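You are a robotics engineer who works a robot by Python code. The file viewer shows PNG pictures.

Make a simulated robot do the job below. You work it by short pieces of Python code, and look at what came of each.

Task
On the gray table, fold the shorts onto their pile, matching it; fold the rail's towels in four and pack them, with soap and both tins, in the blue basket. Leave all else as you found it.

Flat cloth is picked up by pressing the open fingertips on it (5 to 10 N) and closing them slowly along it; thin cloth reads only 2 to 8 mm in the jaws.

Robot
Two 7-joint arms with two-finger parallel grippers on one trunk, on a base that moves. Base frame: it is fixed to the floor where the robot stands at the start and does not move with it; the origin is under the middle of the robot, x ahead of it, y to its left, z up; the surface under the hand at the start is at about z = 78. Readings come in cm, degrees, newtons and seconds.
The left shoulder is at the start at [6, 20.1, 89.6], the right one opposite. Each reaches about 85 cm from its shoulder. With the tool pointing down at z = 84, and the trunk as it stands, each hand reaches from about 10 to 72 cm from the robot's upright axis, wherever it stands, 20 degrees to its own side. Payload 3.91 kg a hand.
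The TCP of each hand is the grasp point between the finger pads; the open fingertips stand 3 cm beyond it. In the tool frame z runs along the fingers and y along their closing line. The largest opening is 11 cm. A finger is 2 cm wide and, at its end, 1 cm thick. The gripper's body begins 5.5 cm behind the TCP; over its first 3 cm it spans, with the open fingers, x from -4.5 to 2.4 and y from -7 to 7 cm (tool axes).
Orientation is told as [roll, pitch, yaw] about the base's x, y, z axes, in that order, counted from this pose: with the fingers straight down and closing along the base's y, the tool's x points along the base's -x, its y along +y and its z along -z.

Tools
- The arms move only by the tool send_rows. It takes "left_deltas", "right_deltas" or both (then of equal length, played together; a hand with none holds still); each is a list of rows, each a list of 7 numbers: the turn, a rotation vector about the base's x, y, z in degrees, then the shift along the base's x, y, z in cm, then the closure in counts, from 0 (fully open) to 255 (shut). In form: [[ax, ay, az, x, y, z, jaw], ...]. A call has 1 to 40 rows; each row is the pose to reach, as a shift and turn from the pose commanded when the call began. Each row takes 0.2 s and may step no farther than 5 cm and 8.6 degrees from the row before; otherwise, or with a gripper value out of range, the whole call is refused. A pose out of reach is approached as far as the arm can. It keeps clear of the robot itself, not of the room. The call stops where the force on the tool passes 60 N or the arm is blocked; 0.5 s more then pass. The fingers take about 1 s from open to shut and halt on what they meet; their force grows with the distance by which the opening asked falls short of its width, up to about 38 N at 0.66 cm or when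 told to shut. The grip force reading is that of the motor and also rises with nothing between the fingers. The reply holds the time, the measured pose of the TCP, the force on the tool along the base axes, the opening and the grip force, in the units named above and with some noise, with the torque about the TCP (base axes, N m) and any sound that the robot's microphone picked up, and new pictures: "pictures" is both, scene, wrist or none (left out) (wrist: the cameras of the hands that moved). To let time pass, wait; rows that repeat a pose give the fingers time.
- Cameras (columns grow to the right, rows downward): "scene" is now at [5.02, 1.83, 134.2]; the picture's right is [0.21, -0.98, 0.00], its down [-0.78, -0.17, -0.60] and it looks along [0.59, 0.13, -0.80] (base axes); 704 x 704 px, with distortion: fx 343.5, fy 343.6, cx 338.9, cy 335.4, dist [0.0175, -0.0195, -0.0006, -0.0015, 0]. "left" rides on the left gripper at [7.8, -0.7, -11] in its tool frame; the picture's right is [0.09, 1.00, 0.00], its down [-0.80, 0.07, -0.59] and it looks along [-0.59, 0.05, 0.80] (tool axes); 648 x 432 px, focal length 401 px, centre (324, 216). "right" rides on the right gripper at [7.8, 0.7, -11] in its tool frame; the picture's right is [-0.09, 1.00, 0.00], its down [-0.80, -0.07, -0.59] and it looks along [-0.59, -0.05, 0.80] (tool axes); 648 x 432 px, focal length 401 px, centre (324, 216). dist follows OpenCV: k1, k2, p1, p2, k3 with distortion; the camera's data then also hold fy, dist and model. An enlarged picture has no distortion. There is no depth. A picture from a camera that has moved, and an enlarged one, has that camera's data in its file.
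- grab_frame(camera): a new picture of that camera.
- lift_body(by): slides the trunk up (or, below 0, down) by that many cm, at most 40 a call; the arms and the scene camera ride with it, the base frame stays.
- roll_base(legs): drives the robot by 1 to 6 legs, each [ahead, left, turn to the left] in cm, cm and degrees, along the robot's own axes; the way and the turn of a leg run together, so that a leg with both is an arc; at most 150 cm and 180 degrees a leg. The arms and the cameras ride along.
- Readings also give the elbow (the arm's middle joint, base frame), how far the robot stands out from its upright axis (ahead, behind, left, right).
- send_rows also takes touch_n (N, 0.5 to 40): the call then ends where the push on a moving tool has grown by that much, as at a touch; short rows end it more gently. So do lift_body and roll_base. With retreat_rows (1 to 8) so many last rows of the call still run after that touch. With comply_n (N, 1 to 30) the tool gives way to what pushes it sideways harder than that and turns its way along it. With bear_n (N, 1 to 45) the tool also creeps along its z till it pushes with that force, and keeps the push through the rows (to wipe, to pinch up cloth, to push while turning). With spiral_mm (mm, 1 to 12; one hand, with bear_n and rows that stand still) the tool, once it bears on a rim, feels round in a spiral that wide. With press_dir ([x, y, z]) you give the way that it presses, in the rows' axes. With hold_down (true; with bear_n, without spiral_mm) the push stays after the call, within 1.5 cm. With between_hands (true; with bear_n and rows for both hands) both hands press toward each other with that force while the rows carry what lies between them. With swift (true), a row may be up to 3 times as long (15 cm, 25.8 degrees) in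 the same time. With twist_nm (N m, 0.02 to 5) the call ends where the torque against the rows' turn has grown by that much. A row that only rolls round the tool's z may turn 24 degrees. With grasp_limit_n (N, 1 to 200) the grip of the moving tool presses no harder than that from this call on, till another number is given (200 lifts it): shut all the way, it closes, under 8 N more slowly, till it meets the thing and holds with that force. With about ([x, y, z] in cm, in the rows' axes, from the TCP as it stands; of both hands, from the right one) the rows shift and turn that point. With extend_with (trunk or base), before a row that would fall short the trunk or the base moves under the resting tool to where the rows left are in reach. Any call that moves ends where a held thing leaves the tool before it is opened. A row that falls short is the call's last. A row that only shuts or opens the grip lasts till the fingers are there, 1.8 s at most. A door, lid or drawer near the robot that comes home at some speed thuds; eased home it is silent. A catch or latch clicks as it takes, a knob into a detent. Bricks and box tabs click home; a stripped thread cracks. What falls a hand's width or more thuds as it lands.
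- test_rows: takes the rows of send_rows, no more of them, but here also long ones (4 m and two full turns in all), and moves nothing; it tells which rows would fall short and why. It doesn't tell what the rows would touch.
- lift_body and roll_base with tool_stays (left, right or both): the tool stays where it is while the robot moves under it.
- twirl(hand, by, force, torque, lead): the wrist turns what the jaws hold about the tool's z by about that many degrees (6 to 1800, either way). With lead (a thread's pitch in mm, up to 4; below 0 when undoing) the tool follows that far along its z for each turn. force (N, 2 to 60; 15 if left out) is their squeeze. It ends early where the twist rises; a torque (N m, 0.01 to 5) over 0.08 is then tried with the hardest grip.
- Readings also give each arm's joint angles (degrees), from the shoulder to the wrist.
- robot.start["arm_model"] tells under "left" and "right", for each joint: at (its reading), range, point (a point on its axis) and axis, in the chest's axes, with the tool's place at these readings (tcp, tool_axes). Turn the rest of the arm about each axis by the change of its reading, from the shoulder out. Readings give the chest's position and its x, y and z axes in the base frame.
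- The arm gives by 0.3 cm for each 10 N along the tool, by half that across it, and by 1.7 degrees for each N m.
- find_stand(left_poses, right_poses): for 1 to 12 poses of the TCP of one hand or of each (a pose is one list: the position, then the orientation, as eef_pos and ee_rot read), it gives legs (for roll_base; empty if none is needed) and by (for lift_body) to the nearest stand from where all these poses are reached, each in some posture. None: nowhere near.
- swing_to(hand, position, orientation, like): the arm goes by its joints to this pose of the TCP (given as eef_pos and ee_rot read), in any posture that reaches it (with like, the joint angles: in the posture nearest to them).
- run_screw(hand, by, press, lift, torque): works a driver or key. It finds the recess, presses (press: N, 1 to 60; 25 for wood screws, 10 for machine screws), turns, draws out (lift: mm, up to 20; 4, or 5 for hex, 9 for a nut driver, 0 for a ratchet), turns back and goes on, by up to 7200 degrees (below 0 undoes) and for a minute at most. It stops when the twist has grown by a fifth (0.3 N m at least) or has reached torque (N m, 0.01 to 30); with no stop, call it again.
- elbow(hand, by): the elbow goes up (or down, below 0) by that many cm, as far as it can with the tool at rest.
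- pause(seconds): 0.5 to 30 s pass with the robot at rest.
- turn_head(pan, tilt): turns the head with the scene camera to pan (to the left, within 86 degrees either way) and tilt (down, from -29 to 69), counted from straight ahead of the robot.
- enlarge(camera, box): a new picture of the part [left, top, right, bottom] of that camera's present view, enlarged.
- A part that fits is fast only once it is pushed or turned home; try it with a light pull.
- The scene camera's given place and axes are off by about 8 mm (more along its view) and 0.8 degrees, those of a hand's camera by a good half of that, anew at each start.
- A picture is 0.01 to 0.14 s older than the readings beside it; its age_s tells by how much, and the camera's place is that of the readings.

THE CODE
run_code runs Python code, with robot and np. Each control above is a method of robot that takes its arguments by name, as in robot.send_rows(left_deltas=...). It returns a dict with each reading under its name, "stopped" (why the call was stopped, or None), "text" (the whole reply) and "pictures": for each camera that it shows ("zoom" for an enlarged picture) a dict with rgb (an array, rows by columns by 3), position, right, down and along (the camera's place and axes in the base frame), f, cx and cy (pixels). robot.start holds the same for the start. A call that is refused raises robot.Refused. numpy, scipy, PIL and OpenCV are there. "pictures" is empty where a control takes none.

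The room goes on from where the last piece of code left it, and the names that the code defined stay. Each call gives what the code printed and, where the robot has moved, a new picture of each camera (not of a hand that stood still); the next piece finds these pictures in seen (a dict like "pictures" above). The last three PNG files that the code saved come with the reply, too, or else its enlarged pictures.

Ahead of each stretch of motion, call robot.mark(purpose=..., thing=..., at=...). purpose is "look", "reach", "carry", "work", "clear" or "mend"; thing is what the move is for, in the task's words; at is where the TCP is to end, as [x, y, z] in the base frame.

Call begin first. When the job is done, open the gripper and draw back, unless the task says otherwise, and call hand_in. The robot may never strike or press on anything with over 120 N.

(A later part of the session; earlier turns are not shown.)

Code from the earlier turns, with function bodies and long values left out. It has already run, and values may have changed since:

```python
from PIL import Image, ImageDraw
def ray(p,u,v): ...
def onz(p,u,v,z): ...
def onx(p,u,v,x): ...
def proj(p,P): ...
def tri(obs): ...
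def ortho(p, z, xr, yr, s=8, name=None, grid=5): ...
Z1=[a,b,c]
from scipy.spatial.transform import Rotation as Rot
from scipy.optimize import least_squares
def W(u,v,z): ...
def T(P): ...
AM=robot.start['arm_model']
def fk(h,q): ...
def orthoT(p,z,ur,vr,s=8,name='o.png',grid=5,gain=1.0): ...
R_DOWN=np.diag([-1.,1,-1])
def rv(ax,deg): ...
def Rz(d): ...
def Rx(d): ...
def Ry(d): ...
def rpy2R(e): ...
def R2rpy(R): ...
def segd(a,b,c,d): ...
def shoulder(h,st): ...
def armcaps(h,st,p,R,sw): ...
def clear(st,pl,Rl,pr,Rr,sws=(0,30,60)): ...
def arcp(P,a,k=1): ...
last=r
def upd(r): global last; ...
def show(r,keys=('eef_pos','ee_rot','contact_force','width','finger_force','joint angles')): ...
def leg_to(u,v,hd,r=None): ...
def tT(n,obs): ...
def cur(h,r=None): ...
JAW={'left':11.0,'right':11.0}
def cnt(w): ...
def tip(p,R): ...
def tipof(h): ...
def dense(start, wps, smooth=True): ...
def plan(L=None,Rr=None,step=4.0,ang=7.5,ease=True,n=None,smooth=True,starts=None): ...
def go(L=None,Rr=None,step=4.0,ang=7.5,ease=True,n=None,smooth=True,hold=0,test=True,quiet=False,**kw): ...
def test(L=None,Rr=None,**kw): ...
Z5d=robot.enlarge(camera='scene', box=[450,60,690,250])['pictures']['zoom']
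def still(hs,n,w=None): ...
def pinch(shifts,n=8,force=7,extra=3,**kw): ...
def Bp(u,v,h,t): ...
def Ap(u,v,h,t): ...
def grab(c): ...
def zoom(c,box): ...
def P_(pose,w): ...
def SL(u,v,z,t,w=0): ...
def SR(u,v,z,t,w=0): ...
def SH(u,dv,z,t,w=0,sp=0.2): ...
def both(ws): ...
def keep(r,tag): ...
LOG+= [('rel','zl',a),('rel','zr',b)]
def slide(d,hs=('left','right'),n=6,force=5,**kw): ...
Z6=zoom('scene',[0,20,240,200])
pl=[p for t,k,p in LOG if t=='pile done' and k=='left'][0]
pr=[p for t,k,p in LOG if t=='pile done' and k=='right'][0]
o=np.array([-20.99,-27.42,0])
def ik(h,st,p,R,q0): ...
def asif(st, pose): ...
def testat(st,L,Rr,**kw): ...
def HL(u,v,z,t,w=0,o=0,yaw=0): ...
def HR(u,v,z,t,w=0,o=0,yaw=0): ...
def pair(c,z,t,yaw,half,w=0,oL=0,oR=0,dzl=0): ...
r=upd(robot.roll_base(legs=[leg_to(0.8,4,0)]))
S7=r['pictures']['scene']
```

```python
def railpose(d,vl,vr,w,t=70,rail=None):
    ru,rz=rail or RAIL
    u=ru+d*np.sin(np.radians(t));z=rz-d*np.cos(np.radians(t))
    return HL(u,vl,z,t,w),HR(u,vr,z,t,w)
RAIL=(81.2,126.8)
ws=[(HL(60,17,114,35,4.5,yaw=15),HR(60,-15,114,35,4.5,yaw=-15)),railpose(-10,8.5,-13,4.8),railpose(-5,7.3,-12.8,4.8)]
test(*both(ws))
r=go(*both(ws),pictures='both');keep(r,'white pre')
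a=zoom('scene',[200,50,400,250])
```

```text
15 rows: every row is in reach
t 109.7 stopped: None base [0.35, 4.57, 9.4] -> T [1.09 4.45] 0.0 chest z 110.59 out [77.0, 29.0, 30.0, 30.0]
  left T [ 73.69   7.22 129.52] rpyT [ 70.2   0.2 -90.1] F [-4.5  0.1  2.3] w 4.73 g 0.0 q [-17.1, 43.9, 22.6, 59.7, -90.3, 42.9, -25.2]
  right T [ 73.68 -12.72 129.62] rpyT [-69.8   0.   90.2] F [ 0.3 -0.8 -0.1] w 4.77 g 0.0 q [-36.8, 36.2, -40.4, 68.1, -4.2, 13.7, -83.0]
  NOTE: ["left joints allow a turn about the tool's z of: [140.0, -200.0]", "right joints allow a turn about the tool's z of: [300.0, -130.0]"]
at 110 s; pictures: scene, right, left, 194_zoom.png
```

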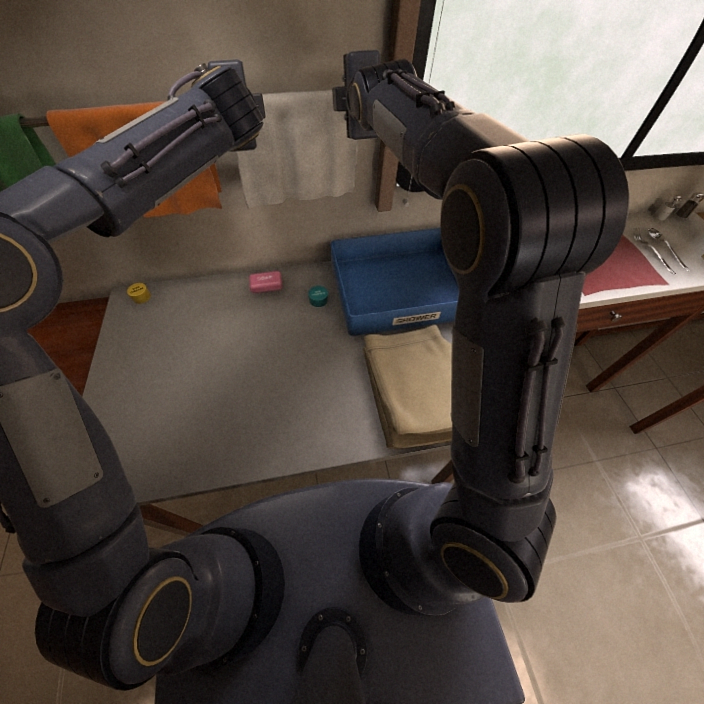

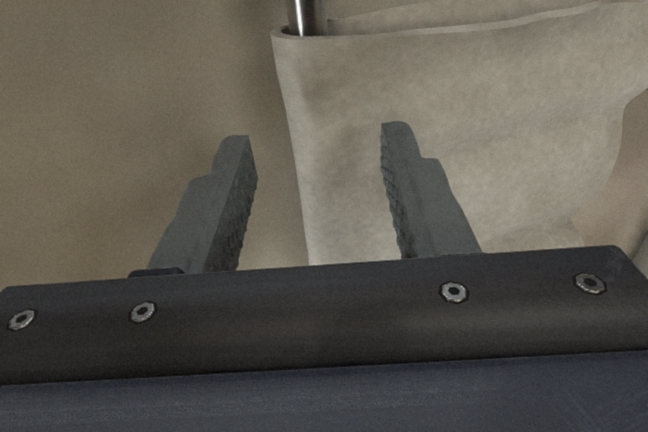

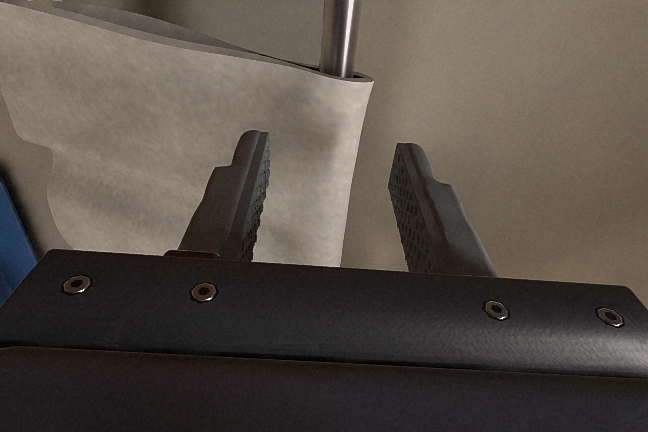

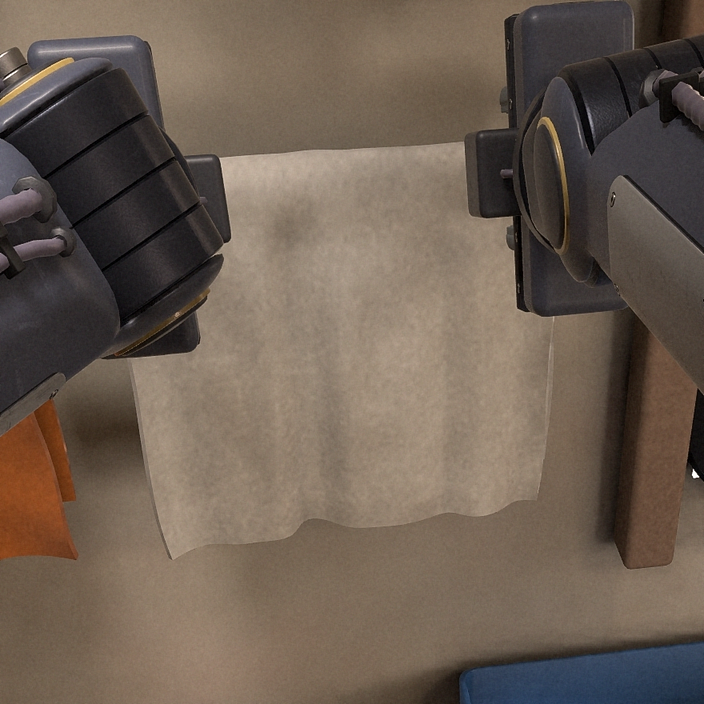

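```python
pl=r['pictures']['left'];pr=r['pictures']['right']
def toolpt(h,xyz,r=None):
    p,R=cur(h,r);return W(*(p+R@np.array(xyz,float)))
for h,p in (('left',pl),('right',pr)):
    w=last[h+'_width']/2
    print(h,proj(p,[toolpt(h,[x,s*w,3]) for x in (0.9,-0.9) for s in (-1,1)]).round(0).tolist())
def onu(p,uu,vv,u):
    o,d=ray(p,uu,vv);o=T(o);d=T(d);return o+d*(u-o[0])/d[0]
for u in (80.5,81.2,82):
    print(u,'L rail',onu(pl,337,60,u),'w',np.linalg.norm(onu(pl,320,60,u)-onu(pl,355,60,u)).round(2),'edge',onu(pl,373,80,u),'| R rail',onu(pr,304,15,u),'edge',onu(pr,272,32,u))
tT('TL',[(pl,373,80),(Z6,243,241),(Z5d,151,212),(Z1[1],176,217)])
tT('TR',[(pr,272,32),(Z6,589,224),(Z5d,576,260),(Z1[1],579,234)])
```

```text
left [[264.0, 139.0], [387.0, 149.0], [264.0, 179.0], [379.0, 188.0]]
right [[262.0, 150.0], [386.0, 140.0], [270.0, 189.0], [386.0, 181.0]]
80.5 L rail [ 80.5   10.15 127.41] w 1.62 edge [ 80.5    9.6  129.13] | R rail [ 80.5  -17.47 127.61] edge [ 80.5  -17.04 129.03]
81.2 L rail [ 81.2    9.96 127.2 ] w 1.68 edge [ 81.2    9.39 128.99] | R rail [ 81.2  -17.34 127.4 ] edge [ 81.2  -16.9  128.88]
82 L rail [ 82.     9.73 126.96] w 1.76 edge [ 82.     9.14 128.83] | R rail [ 82.   -17.2  127.15] edge [ 82.   -16.74 128.7 ]
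TL [ 78.96  10.57 128.94] [0.7  0.34 0.62 0.2 ]
TR [ 82.78 -15.28 127.88] [1.4  1.27 0.42 0.25]
at 110 s; pictures: none, as the robot has not moved
```

```python
RAIL=(81.2,126.95)
r=go(*both([railpose(-2.5,6.5,-13.4,4.8),railpose(1.0,6.5,-13.4,4.8)]),step=1.6,pictures='wrist');keep(r,'white in')
Image.fromarray(np.hstack([r['pictures']['left']['rgb'],r['pictures']['right']['rgb']])).save('a.png')
def jaws(hs,w,n,**kw):
    r=upd(robot.send_rows(**{h+'_deltas':[[0,0,0,0,0,0,cnt(w)]]*n for h in hs},**kw))
    for h in hs: JAW[h]=w
    show(r);return r
r=jaws(('left','right'),0,3,grasp_limit_n=6,pictures='wrist');keep(r,'white closed')
```

```text
t 111.5 stopped: None base [0.35, 4.57, 9.4] -> T [1.09 4.45] 0.0 chest z 110.59 out [82.0, 29.0, 29.0, 30.0]
  left T [ 79.37   6.54 127.67] rpyT [ 70.   -0.3 -90.1] F [-4.4 -0.1  2.3] w 4.73 g 0.0 q [-17.4, 55.3, 23.5, 42.3, -86.3, 41.2, -35.3]
  right T [ 79.31 -13.42 127.6 ] rpyT [-70.2   0.1  89.6] F [-0.2 -0.7  0.1] w 4.77 g 0.0 q [-26.4, 45.0, -33.4, 54.3, -2.3, 16.0, -84.7]
  NOTE: ["left joints allow a turn about the tool's z of: [130.0, -210.0]", "right joints allow a turn about the tool's z of: [300.0, -120.0]"]
t 115.0 stopped: None base [0.35, 4.57, 9.4] -> T [1.09 4.45] 0.0 chest z 110.58 out [82.0, 29.0, 29.0, 30.0]
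  left T [ 79.34   6.49 127.6 ] rpyT [ 69.7  -0.2 -90. ] F [-4.6 -0.1  2.3] w 2.26 g 3.7 q [-17.5, 55.3, 23.5, 42.1, -85.9, 41.6, -35.6]
  right T [ 79.32 -13.46 127.54] rpyT [-69.7   0.   89.7] F [-2.4 -0.5  0. ] w 2.26 g 4.8 q [-26.2, 44.9, -33.1, 54.0, -2.3, 16.7, -84.8]
  NOTE: ["left joints allow a turn about the tool's z of: [130.0, -210.0]", "right joints allow a turn about the tool's z of: [300.0, -120.0]"]
at 115 s; pictures: scene, right, left, a.png
```

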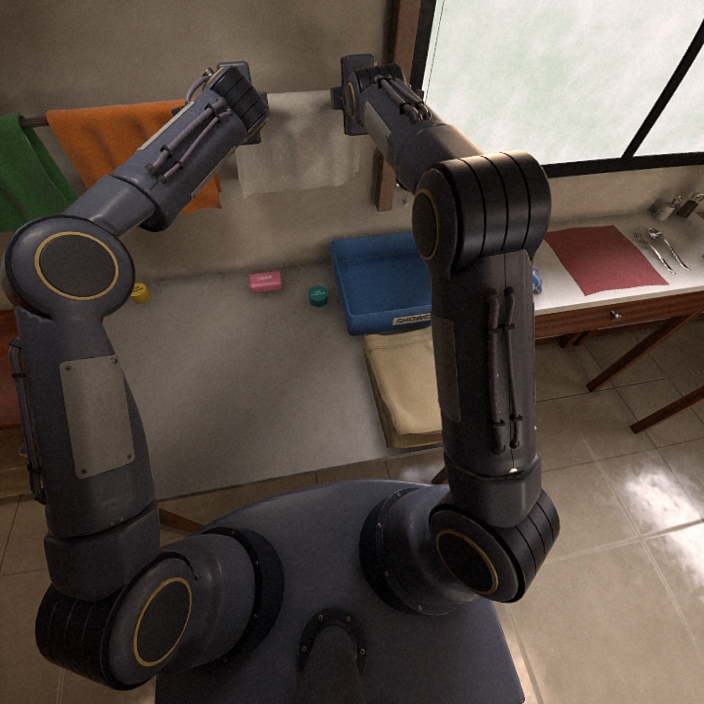

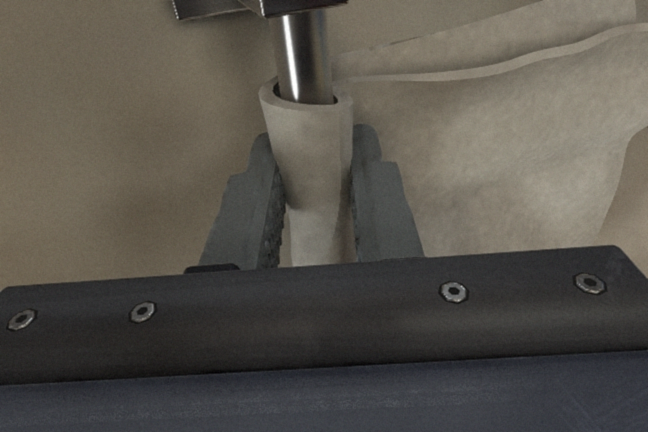

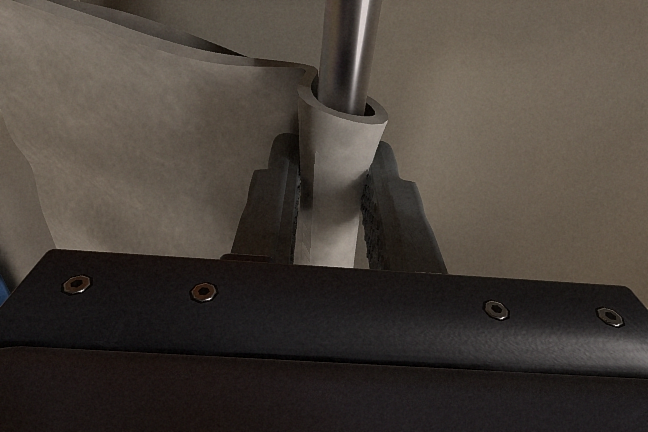

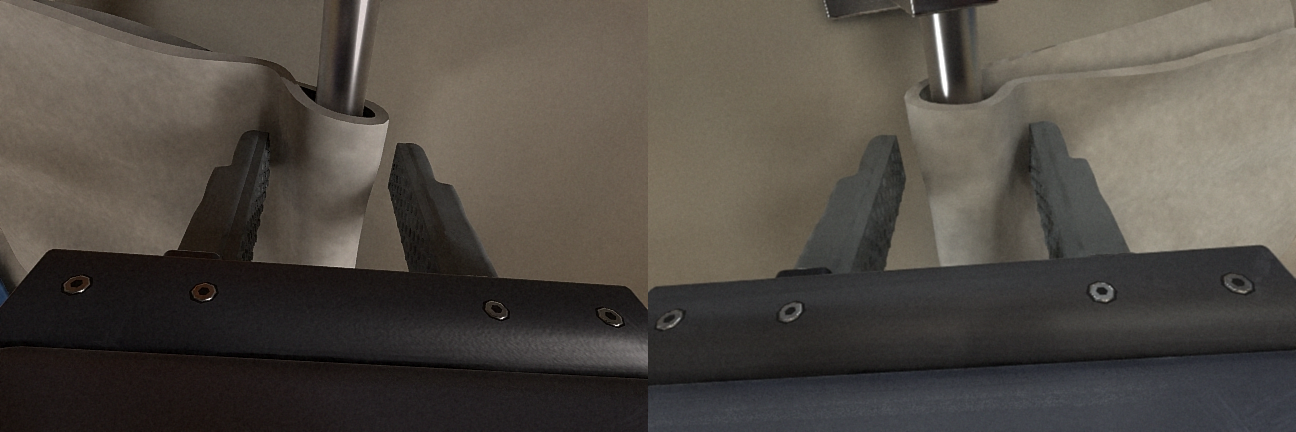

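```python
robot.mark(purpose='work',thing='the white towel',at=list(W(76,-13.4,128.8)))
r=go(*both([railpose(-2.2,6.5,-13.4,0)]),n=13,ease=False,hold=2,grasp_limit_n=8,pictures='wrist');keep(r,'white off')
```

```text
t 118.5 stopped: None base [0.35, 4.57, 9.4] -> T [1.09 4.45] 0.0 chest z 110.51 out [79.0, 29.0, 29.0, 30.0]
  left T [ 76.3    6.48 128.78] rpyT [ 70.    0.2 -90. ] F [-4.  -0.2  2.2] w 1.48 g 5.8 q [-17.4, 49.3, 23.5, 51.5, -89.1, 42.9, -29.7]
  right T [ 76.31 -13.38 128.76] rpyT [-70.5   0.   90.2] F [ 0.3 -1.1  0.1] w 1.48 g 6.2 q [-30.7, 39.4, -35.4, 62.5, -4.1, 13.8, -84.1]
  NOTE: ["left joints allow a turn about the tool's z of: [140.0, -200.0]", "right joints allow a turn about the tool's z of: [300.0, -130.0]"]
at 119 s; pictures: scene, right, left
```

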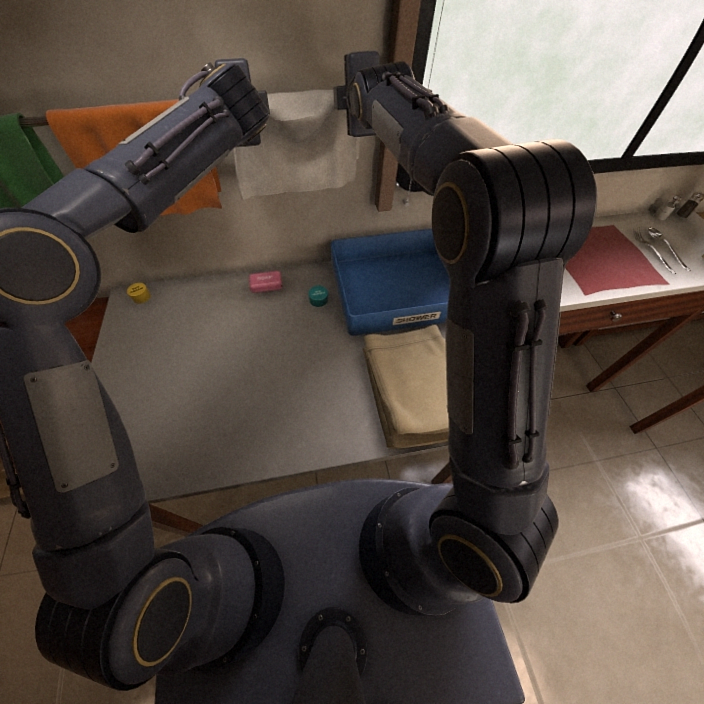

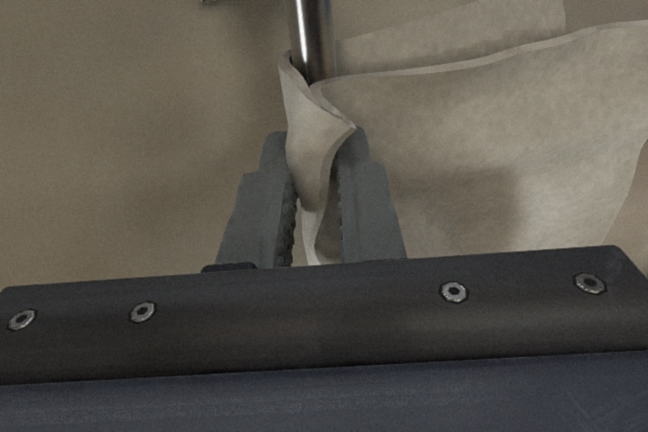

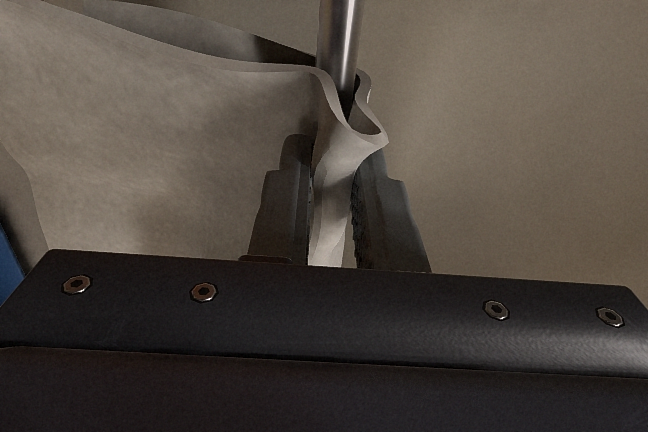

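```python
r=jaws(('left','right'),0,2,grasp_limit_n=200)
robot.mark(purpose='carry',thing='the white towel',at=list(W(58,-13.4,131)))
ws=[(HL(73,6.7,131.5,66),HR(73,-13.6,131.5,66)),(HL(66,6.7,132,60),HR(66,-13.6,132,60)),(HL(61,7.7,128,52),HR(61,-12.6,128,52))]
test(*both(ws),step=2)
r=go(*both(ws),step=2,pictures='both');keep(r,'white free')
a=zoom('scene',[180,60,420,300])
```

```text
t 122.2 stopped: None base [0.34, 4.57, 9.4] -> T [1.08 4.45] 0.0 chest z 110.51 out [78.0, 29.0, 29.0, 30.0]
  left T [ 76.26   6.46 128.89] rpyT [ 70.4   0.2 -90. ] F [-6.  -0.   5.6] w 0.57 g 23.3 q [-17.5, 49.4, 23.3, 51.6, -89.6, 42.7, -29.2]
  right T [ 76.26 -13.42 128.81] rpyT [-70.5   0.   90.2] F [-0.9 -0.8  1.4] w 0.84 g 24.3 q [-30.6, 39.5, -35.3, 62.3, -4.0, 14.0, -84.1]
  NOTE: ["left joints allow a turn about the tool's z of: [140.0, -200.0]", "right joints allow a turn about the tool's z of: [300.0, -130.0]"]
12 rows: every row is in reach
t 126.0 stopped: None base [0.35, 4.57, 9.4] -> T [1.09 4.45] 0.0 chest z 110.59 out [61.0, 29.0, 34.0, 30.0]
  left T [ 58.71   7.75 129.72] rpyT [ 51.7  -0.3 -89.9] F [-3.3 -0.9  1.3] w 0.51 g 38.1 q [-15.8, 26.7, 31.9, 78.3, -69.4, 61.4, -31.5]
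  right T [ 58.69 -12.59 129.89] rpyT [-52.   -0.1  89.9] F [ 0.4 -0.8 -0.1] w 0.82 g 23.3 q [-63.5, 17.4, -54.3, 85.9, -19.5, 36.5, -72.3]
  NOTE: ["left joints allow a turn about the tool's z of: [140.0, -210.0]", "right joints allow a turn about the tool's z of: [300.0, -110.0]"]
at 127 s; pictures: scene, right, left, 207_zoom.png
```

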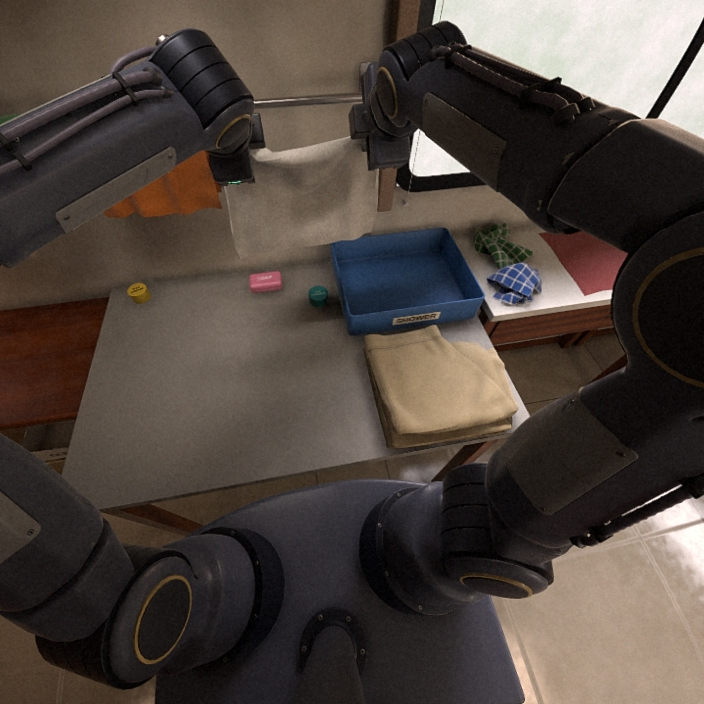

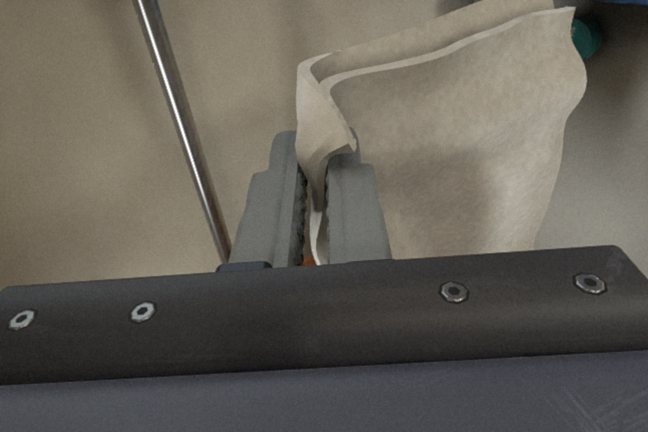

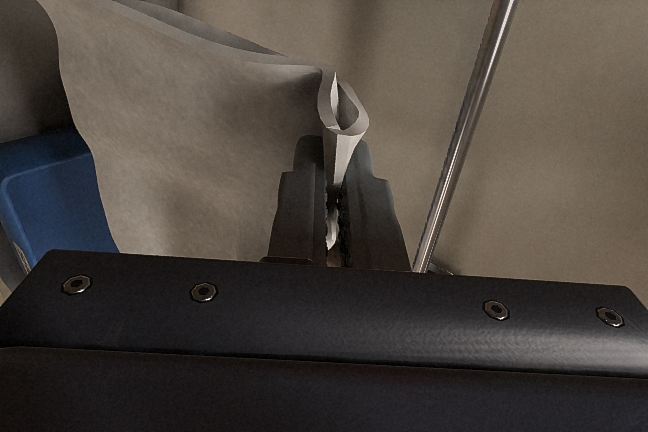

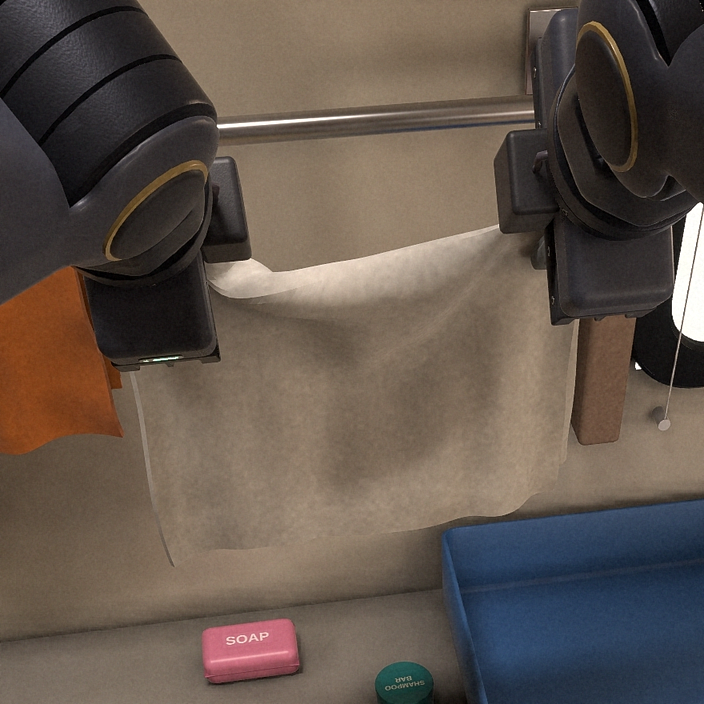

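```python
def Xpath(c0,al,half=10.5):
    a=Rz(al)@np.array([1.,0,0]);c0=np.array([c0[0],c0[1],0.])
    lay=[pair(c0+a*12,101,42,al,half),pair(c0+a*11,97.3,42,al,half),pair(c0+a*4,91,44,al,half),pair(c0-a*3,84.3,46,al,half),pair(c0-a*7.5,79.5,47,al,half)]
    rel=[pair(c0-a*7.0,80.1,46,al,half,2.6)]
    out=[pair(c0-a*9.5,80.0,40,al,half,2.6),pair(c0-a*12,80.2,32,al,half,2.6),pair(c0-a*11.5,87,22,al+5,half,3.5)]
    return lay,rel,out
C0=(53,11);AL=-15
lay,rel,out=Xpath(C0,AL)
mid=[pair((63,4),112,46,-8,10.5)]
test(*both(mid+lay+rel+out),step=4)
robot.mark(purpose='work',thing='the white towel',at=list(W(*lay[-1][1][0])))
r=go(*both(mid+lay[:1]),step=3.5,quiet=True)
r=go(*both(lay[1:]),step=2,pictures='both');keep(r,'white laid')
a=zoom('scene',[170,280,390,500])
```

```text
21 rows: left hand would fall short: row 15, 16 (row 15: the arm would meet the other arm; short by 1.3 cm and 0.0 degrees; another posture of the arm reaches the last pose; with extend_with the robot looks for a place from which the rows are in reach)
t 138.4 stopped: None base [0.35, 4.57, 9.4] -> T [1.09 4.45] 0.0 chest z 110.46 out [48.0, 29.0, 57.0, 29.0]
  left T [46.34 23.63 81.53] rpyT [  47.    -0.  -104.8] F [-2.6 -1.   2. ] w 0.51 g 38.0 q [69.1, 85.6, 54.9, 127.5, -163.8, 53.6, -19.4]
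  right T [40.9   3.33 81.56] rpyT [-47.1   0.2  75.1] F [ 0.7 -0.   0.2] w 0.82 g 23.2 q [-81.8, 90.1, -37.4, 118.6, 55.7, -17.9, -60.4]
  NOTE: ["left joints allow a turn about the tool's z of: [150.0, -230.0]", "right joints allow a turn about the tool's z of: [330.0, 0.0]"]
at 138 s; pictures: scene, right, left, 214_zoom.png
```

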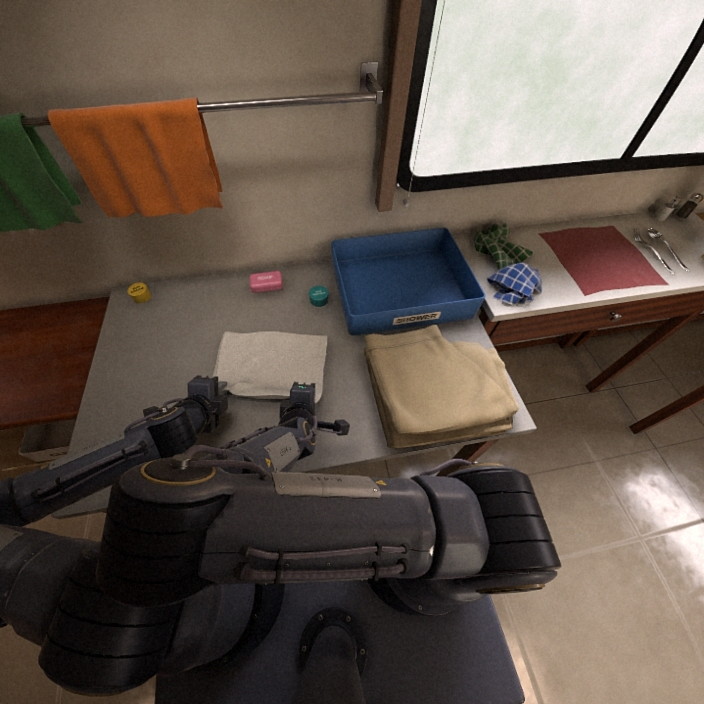

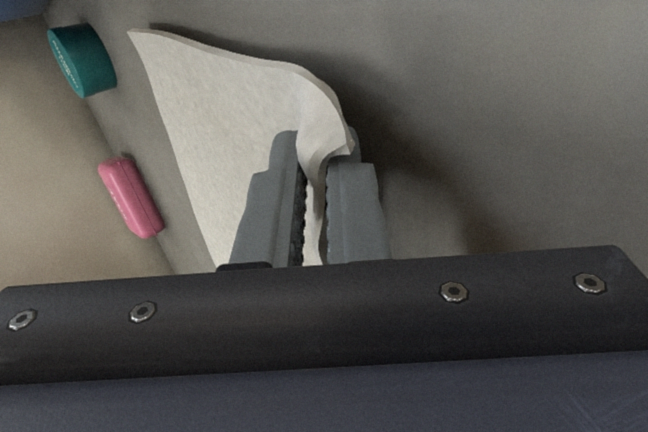

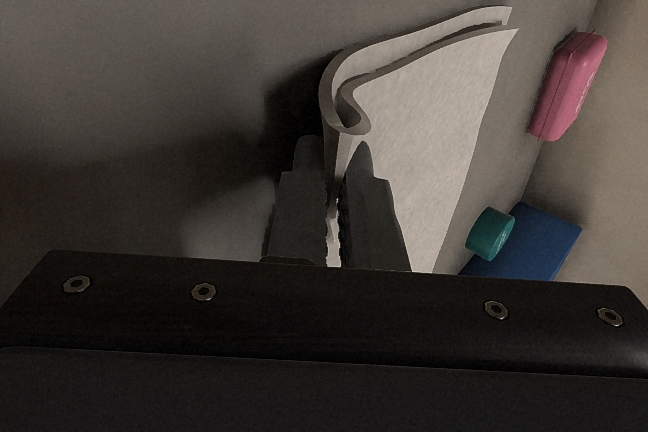

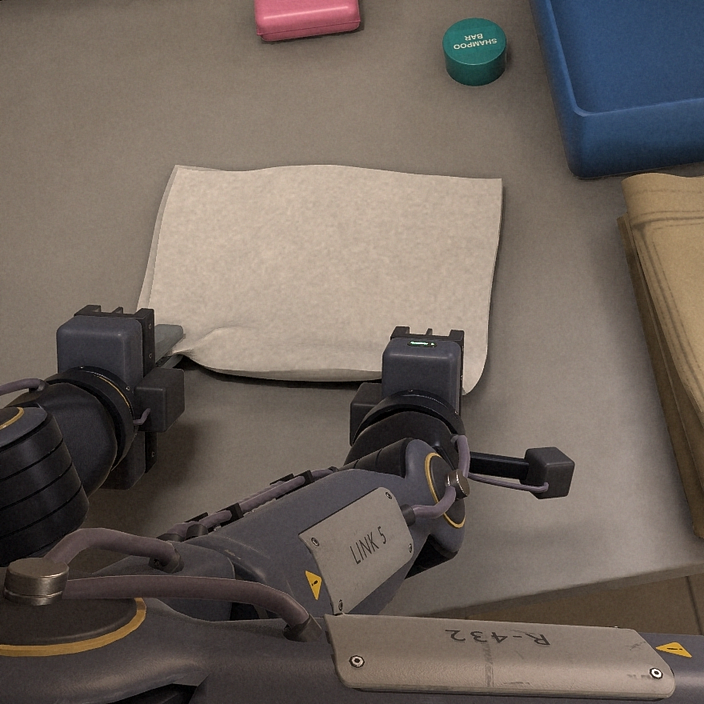

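```python
print(T(last['left_elbow']),T(last['right_elbow']))
test(*both(rel+out),step=2.5,ang=6)
c0=np.array([*C0,0.])
Ypre=[pair(c0+[-5,0,0],92,8,AL+35,10,4.5,8,3),pair(c0,88,0,AL+90,8.5,4.5,18,0)]
test(*both(rel+out+Ypre),step=3,ang=7)
```

```text
[ 19.16  55.11 102.1 ] [ 11.95  15.86 121.9 ]
8 rows: every row is in reach
20 rows: every row is in reach
at 138 s; pictures: scene
```

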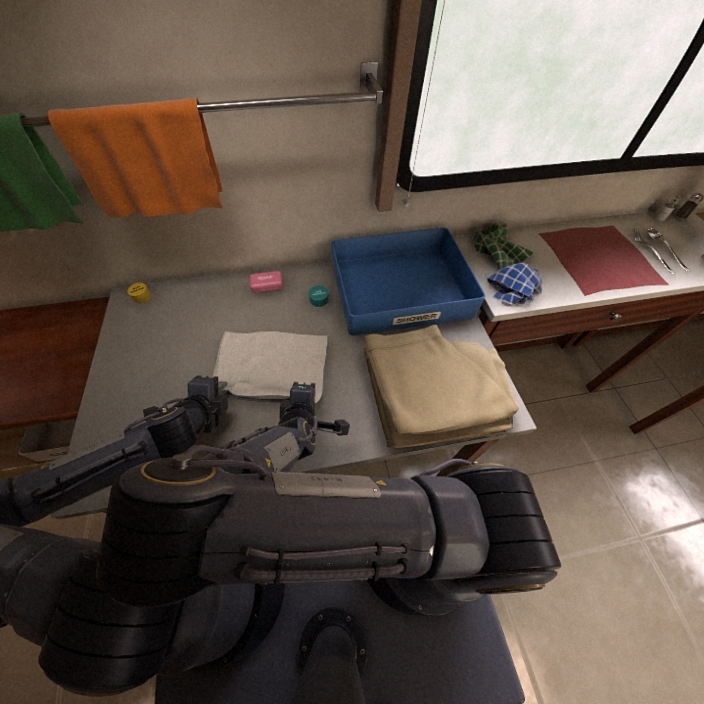

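```python
robot.mark(purpose='clear',thing='the white towel',at=list(W(*out[-1][1][0])))
r=go(*both(rel),n=3,ease=False,quiet=True)
r=go(*both(out),step=2.5,ang=6,pictures='both');keep(r,'white rel')
print(T(last['left_elbow']),T(last['right_elbow']))
a=zoom('scene',[180,290,360,470]);LOG.append(('white rel','zoom',a))
_=orthoT(a,78.7,(34,72),(-10,32),s=16,name='c.png',gain=1.2)
```

```text
t 141.4 stopped: None base [0.35, 4.57, 9.4] -> T [1.09 4.45] 0.0 chest z 110.47 out [45.0, 29.0, 56.0, 29.0]
  left T [42.62 24.47 89.73] rpyT [ 22.1   0.  -99.9] F [-0.9 -0.7  0.3] w 3.4 g 0.1 q [56.5, 61.2, 67.9, 129.6, -108.7, 63.6, -24.6]
  right T [38.93  3.8  89.81] rpyT [-22.3   0.   79.8] F [ 0.  -0.6  0.3] w 3.44 g 0.0 q [-75.7, 62.2, -44.5, 121.8, 37.6, 10.3, -71.3]
  NOTE: ["left joints allow a turn about the tool's z of: [160.0, -220.0]", "right joints allow a turn about the tool's z of: [280.0, -200.0]"]
[ 23.55  53.47 117.3 ] [ 14.51   6.21 135.2 ]
at 141 s; pictures: scene, right, left, c.png
```

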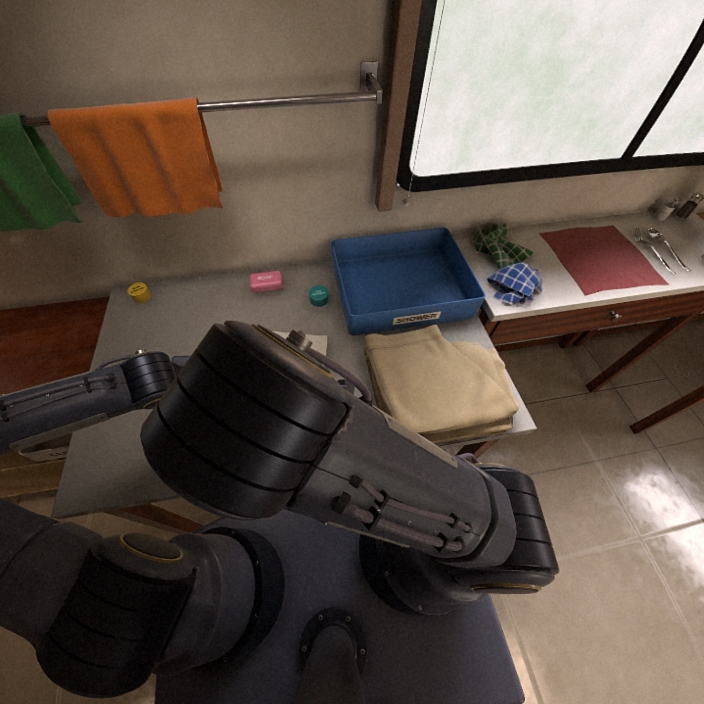

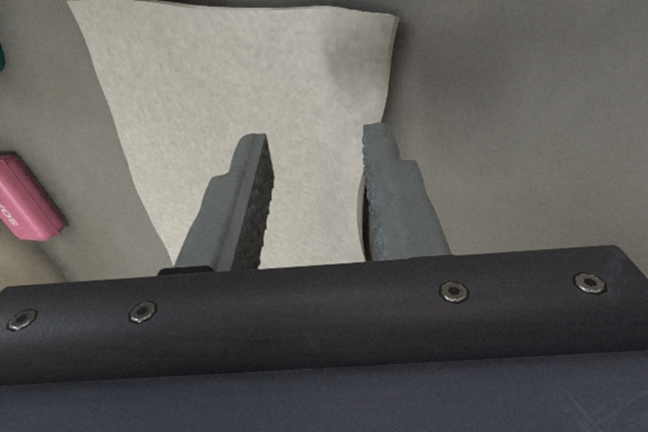

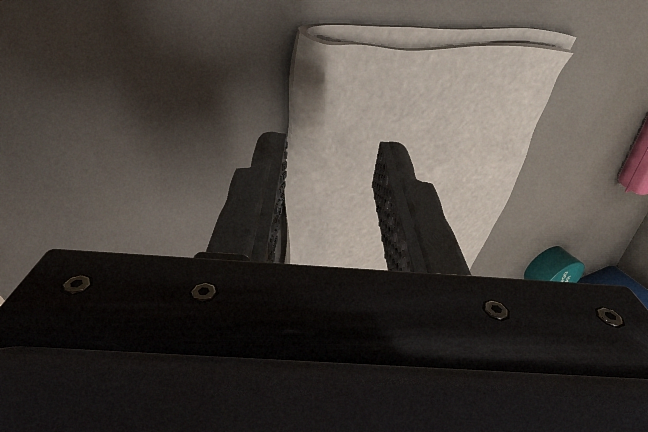

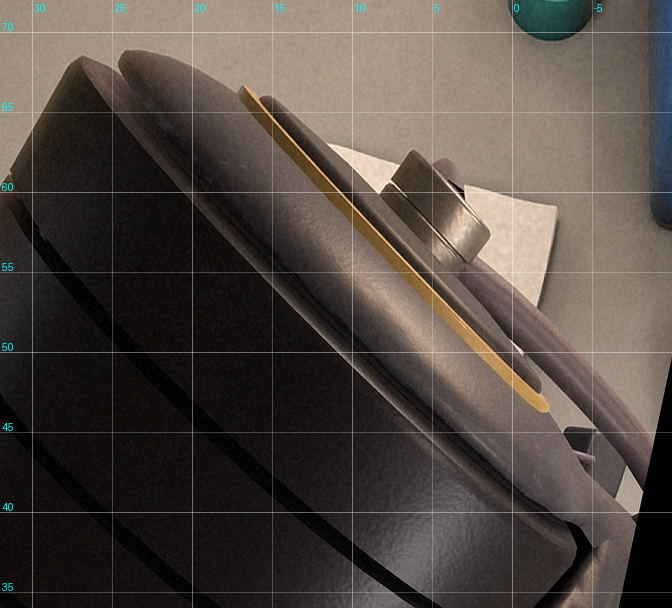

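```python
pl=r['pictures']['left'];pr=r['pictures']['right']
Sw=[p for t,k,p in LOG if t=='white laid' and k=='scene'][0]
def fixcam(p,h,k=0.5):
    # share the fingertip offset between a shift and a turn of the camera
    dx,dy={'left':(6.5,-6.5),'right':(-9.5,-15.5)}[h]
    q=dict(p);s=p['f']/400.6
    q['position']=p['position']-(1-k)*(dx*p['right']+dy*p['down'])*15.5/400.6
    ax=k*(dx*p['down']-dy*p['right'])/400.6
    Q=Rot.from_rotvec(-ax).as_matrix()
    for n in ('right','down','along'): q[n]=Q@p[n]
    return q
for h,p in (('left',pl),('right',pr)):
    w=last[h+'_width']/2
    print(h,proj(fixcam(p,h),[toolpt(h,[0.9,s*w,3]) for s in (-1,1)]).round(0).tolist())
for k in (0,0.5,1):
    L_=fixcam(pl,'left',k);R_=fixcam(pr,'right',k)
    print(k,'far L top',T(onz(L_,574,53,78.9))[:2],'far L low',T(onz(L_,576,36,78.3))[:2],'near L',T(onz(L_,298,28,78.6))[:2],'| far R',T(onz(R_,67,2,78.8))[:2],'near R',T(onz(R_,398,16,78.6))[:2])
sc=220/704
print('scene',T(onz(Sw,170+176*sc,280+166*sc,78.8))[:2],T(onz(Sw,170+502*sc,280+179*sc,78.8))[:2])
```

```text
left [[290.0, 135.0], [378.0, 142.0]]
right [[270.0, 132.0], [359.0, 124.0]]
0 far L top [65.81 21.98] far L low [66.23 22.92] near L [45.54 27.01] | far R [60.19 -4.49] near R [38.38  0.69]
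0.5 far L top [65.54 21.83] far L low [65.96 22.76] near L [45.49 26.95] | far R [59.93 -4.01] near R [38.38  0.83]
1 far L top [65.28 21.69] far L low [65.7 22.6] near L [45.45 26.89] | far R [59.69 -3.55] near R [38.38  0.97]
scene [64.96 24.29] [58.89 -2.71]
at 141 s; pictures: none, as the robot has not moved
```

```python
cY=np.array([52.25,11.7,0]);YA=77.5
for oL in (8,12,18):
    Yp=[pair(cY+[-4,0,0],89,8,35,10,5,oL,2),pair(cY,85,0,YA,8.2,5.5,oL,0),pair(cY,80,0,YA,7.9,5.5,oL,0)]
    print(oL,end=' ');test(*both(Yp))
```

```text
8 15 rows: every row is in reach
12 15 rows: every row is in reach
18 15 rows: every row is in reach
at 141 s; pictures: scene
```

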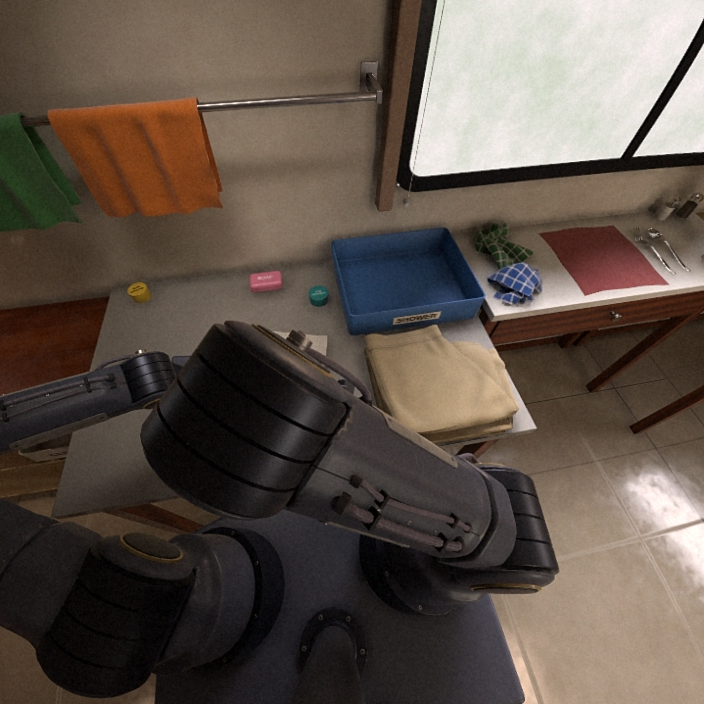

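```python
oL=8
Yp=[pair(cY+[-4,0,0],89,8,35,10,5,oL,2),pair(cY,85,0,YA,8.2,5.5,oL,0),pair(cY,80.2,0,YA,7.9,5.5,oL,0)]
robot.mark(purpose='reach',thing='the white towel',at=list(W(*Yp[-1][1][0])))
r=go(*both(Yp),pictures='both');keep(r,'white Y')
print(T(last['left_elbow']),T(last['right_elbow']))
a=zoom('scene',[180,290,360,470])
_=orthoT(a,78.7,(34,72),(-10,32),s=16,name='c.png',gain=1.2)
```

```text
t 144.9 stopped: None base [0.35, 4.57, 9.4] -> T [1.09 4.45] 0.0 chest z 110.27 out [69.0, 29.0, 47.0, 30.0]
  left T [44.15 13.56 83.14] rpyT [  0.   -7.9 -12.7] F [-0.4 -0.4  0.2] w 5.3 g 0.0 q [33.1, 78.8, 59.9, 112.4, -102.9, 74.5, 67.4]
  right T [60.   10.03 83.14] rpyT [  0.4  -0.4 167.3] F [ 0.1 -0.2  0.7] w 5.34 g 0.1 q [-30.8, 82.3, -20.1, 49.6, 2.3, 58.3, -142.4]
  NOTE: ["left joints allow a turn about the tool's z of: [240.0, -120.0]", "right joints allow a turn about the tool's z of: [330.0, -40.0]"]
[ 34.94  43.88 110.3 ] [ 35.91  -1.08 120.4 ]
at 145 s; pictures: scene, right, left, c.png
```

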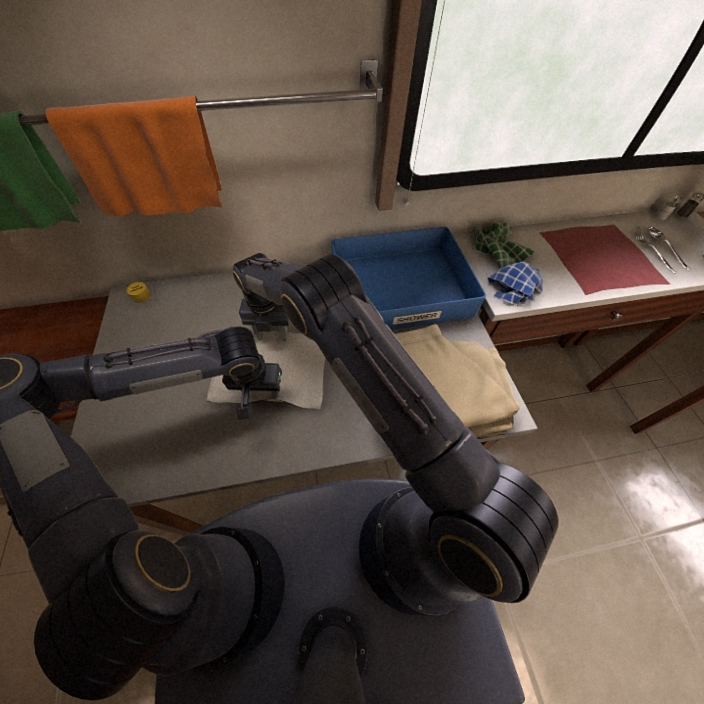

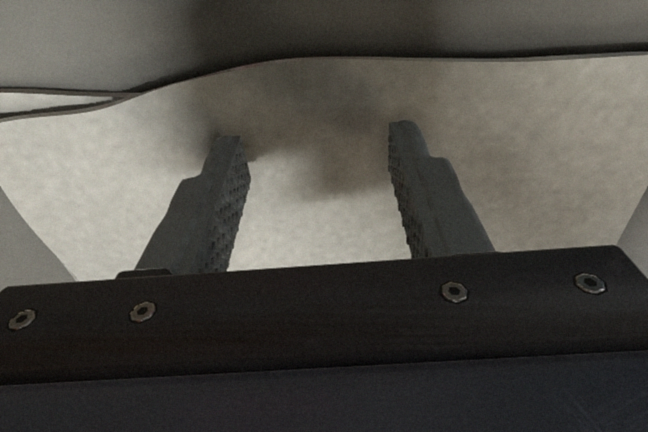

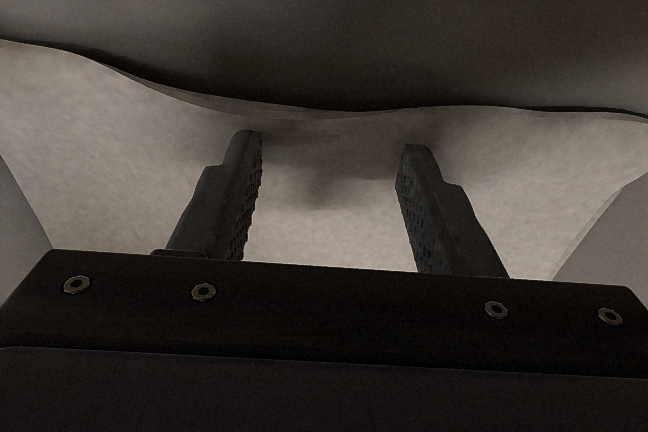

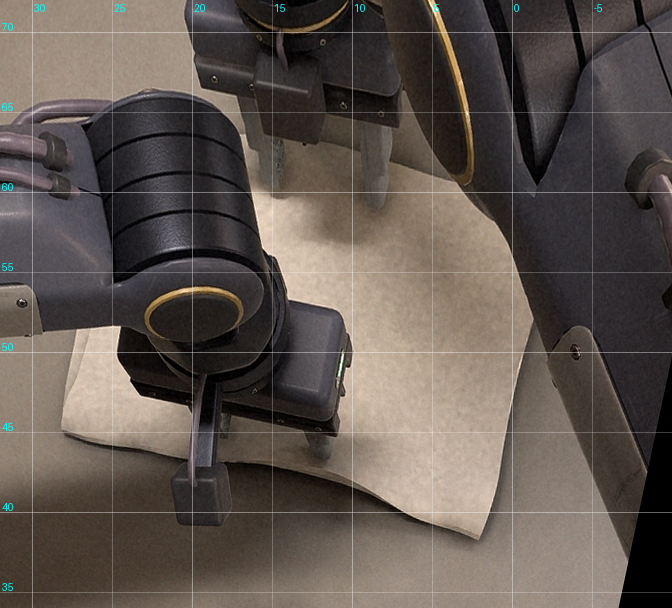

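```python
cY2=cY+Rz(-12.5)@np.array([0.6,0,0])
r=go(*both([pair(cY2,79.1,0,YA,7.9,5.5,oL,0,dzl=0.1)]),n=2,quiet=True)
r=upd(robot.send_rows(**still(('left','right'),4),bear_n=8,press_dir=[0,0,-1]));show(r)
robot.mark(purpose='work',thing='the white towel',at=list(r['right_eef_pos']))
r=pinch({'left':(0,0,0),'right':(0,0,0)},n=9,force=8,extra=2,pictures='wrist');keep(r,'white pinched')
print(tipof('left'),tipof('right'))
a=zoom('scene',[180,290,360,470])
```

```text
t 146.8 stopped: None base [0.35, 4.57, 9.4] -> T [1.09 4.45] 0.0 chest z 110.29 out [69.0, 29.0, 46.0, 30.0]
  left T [44.69 13.33 81.84] rpyT [ -0.1  -7.9 -12.2] F [ 0.  -0.5  4.2] w 5.3 g 0.1 q [32.7, 80.2, 58.3, 110.5, -104.2, 73.3, 67.4]
  right T [60.53  9.83 81.75] rpyT [ -0.1   0.2 167.8] F [-0.4 -1.   8.2] w 5.34 g 0.0 q [-29.6, 84.2, -19.7, 48.0, 1.9, 57.0, -143.2]
  NOTE: ["left joints allow a turn about the tool's z of: [240.0, -120.0]", "right joints allow a turn about the tool's z of: [330.0, -40.0]"]
t 151.2 stopped: stopped in row 6 (left hand): the held thing left the tool; the commanded pose is now the measured one base [0.35, 4.57, 9.4] -> T [1.09 4.45] 0.0 chest z 110.25 out [70.0, 29.0, 46.0, 30.0]
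  left T [44.83 13.29 81.96] rpyT [  0.   -8.2 -12.2] F [-0.2 -0.1  4.5] w 1.73 g 4.7 q [32.4, 80.0, 58.3, 110.5, -104.2, 73.2, 67.6]
  right T [60.62  9.89 81.88] rpyT [ -0.2  -0.1 167.8] F [ 0.2 -0.   3.4] w 1.73 g 0.8 q [-29.4, 84.1, -19.5, 47.5, 1.8, 57.6, -143.1]
  NOTE: ["left joints allow a turn about the tool's z of: [240.0, -120.0]", "right joints allow a turn about the tool's z of: [330.0, -40.0]", 'stopped in row 6 (left hand): the held thing left the tool; the commanded pose is now the measured one']
[45.25 13.2  78.99] [60.62  9.9  78.88]
at 151 s; pictures: scene, right, left, 237_zoom.png
```

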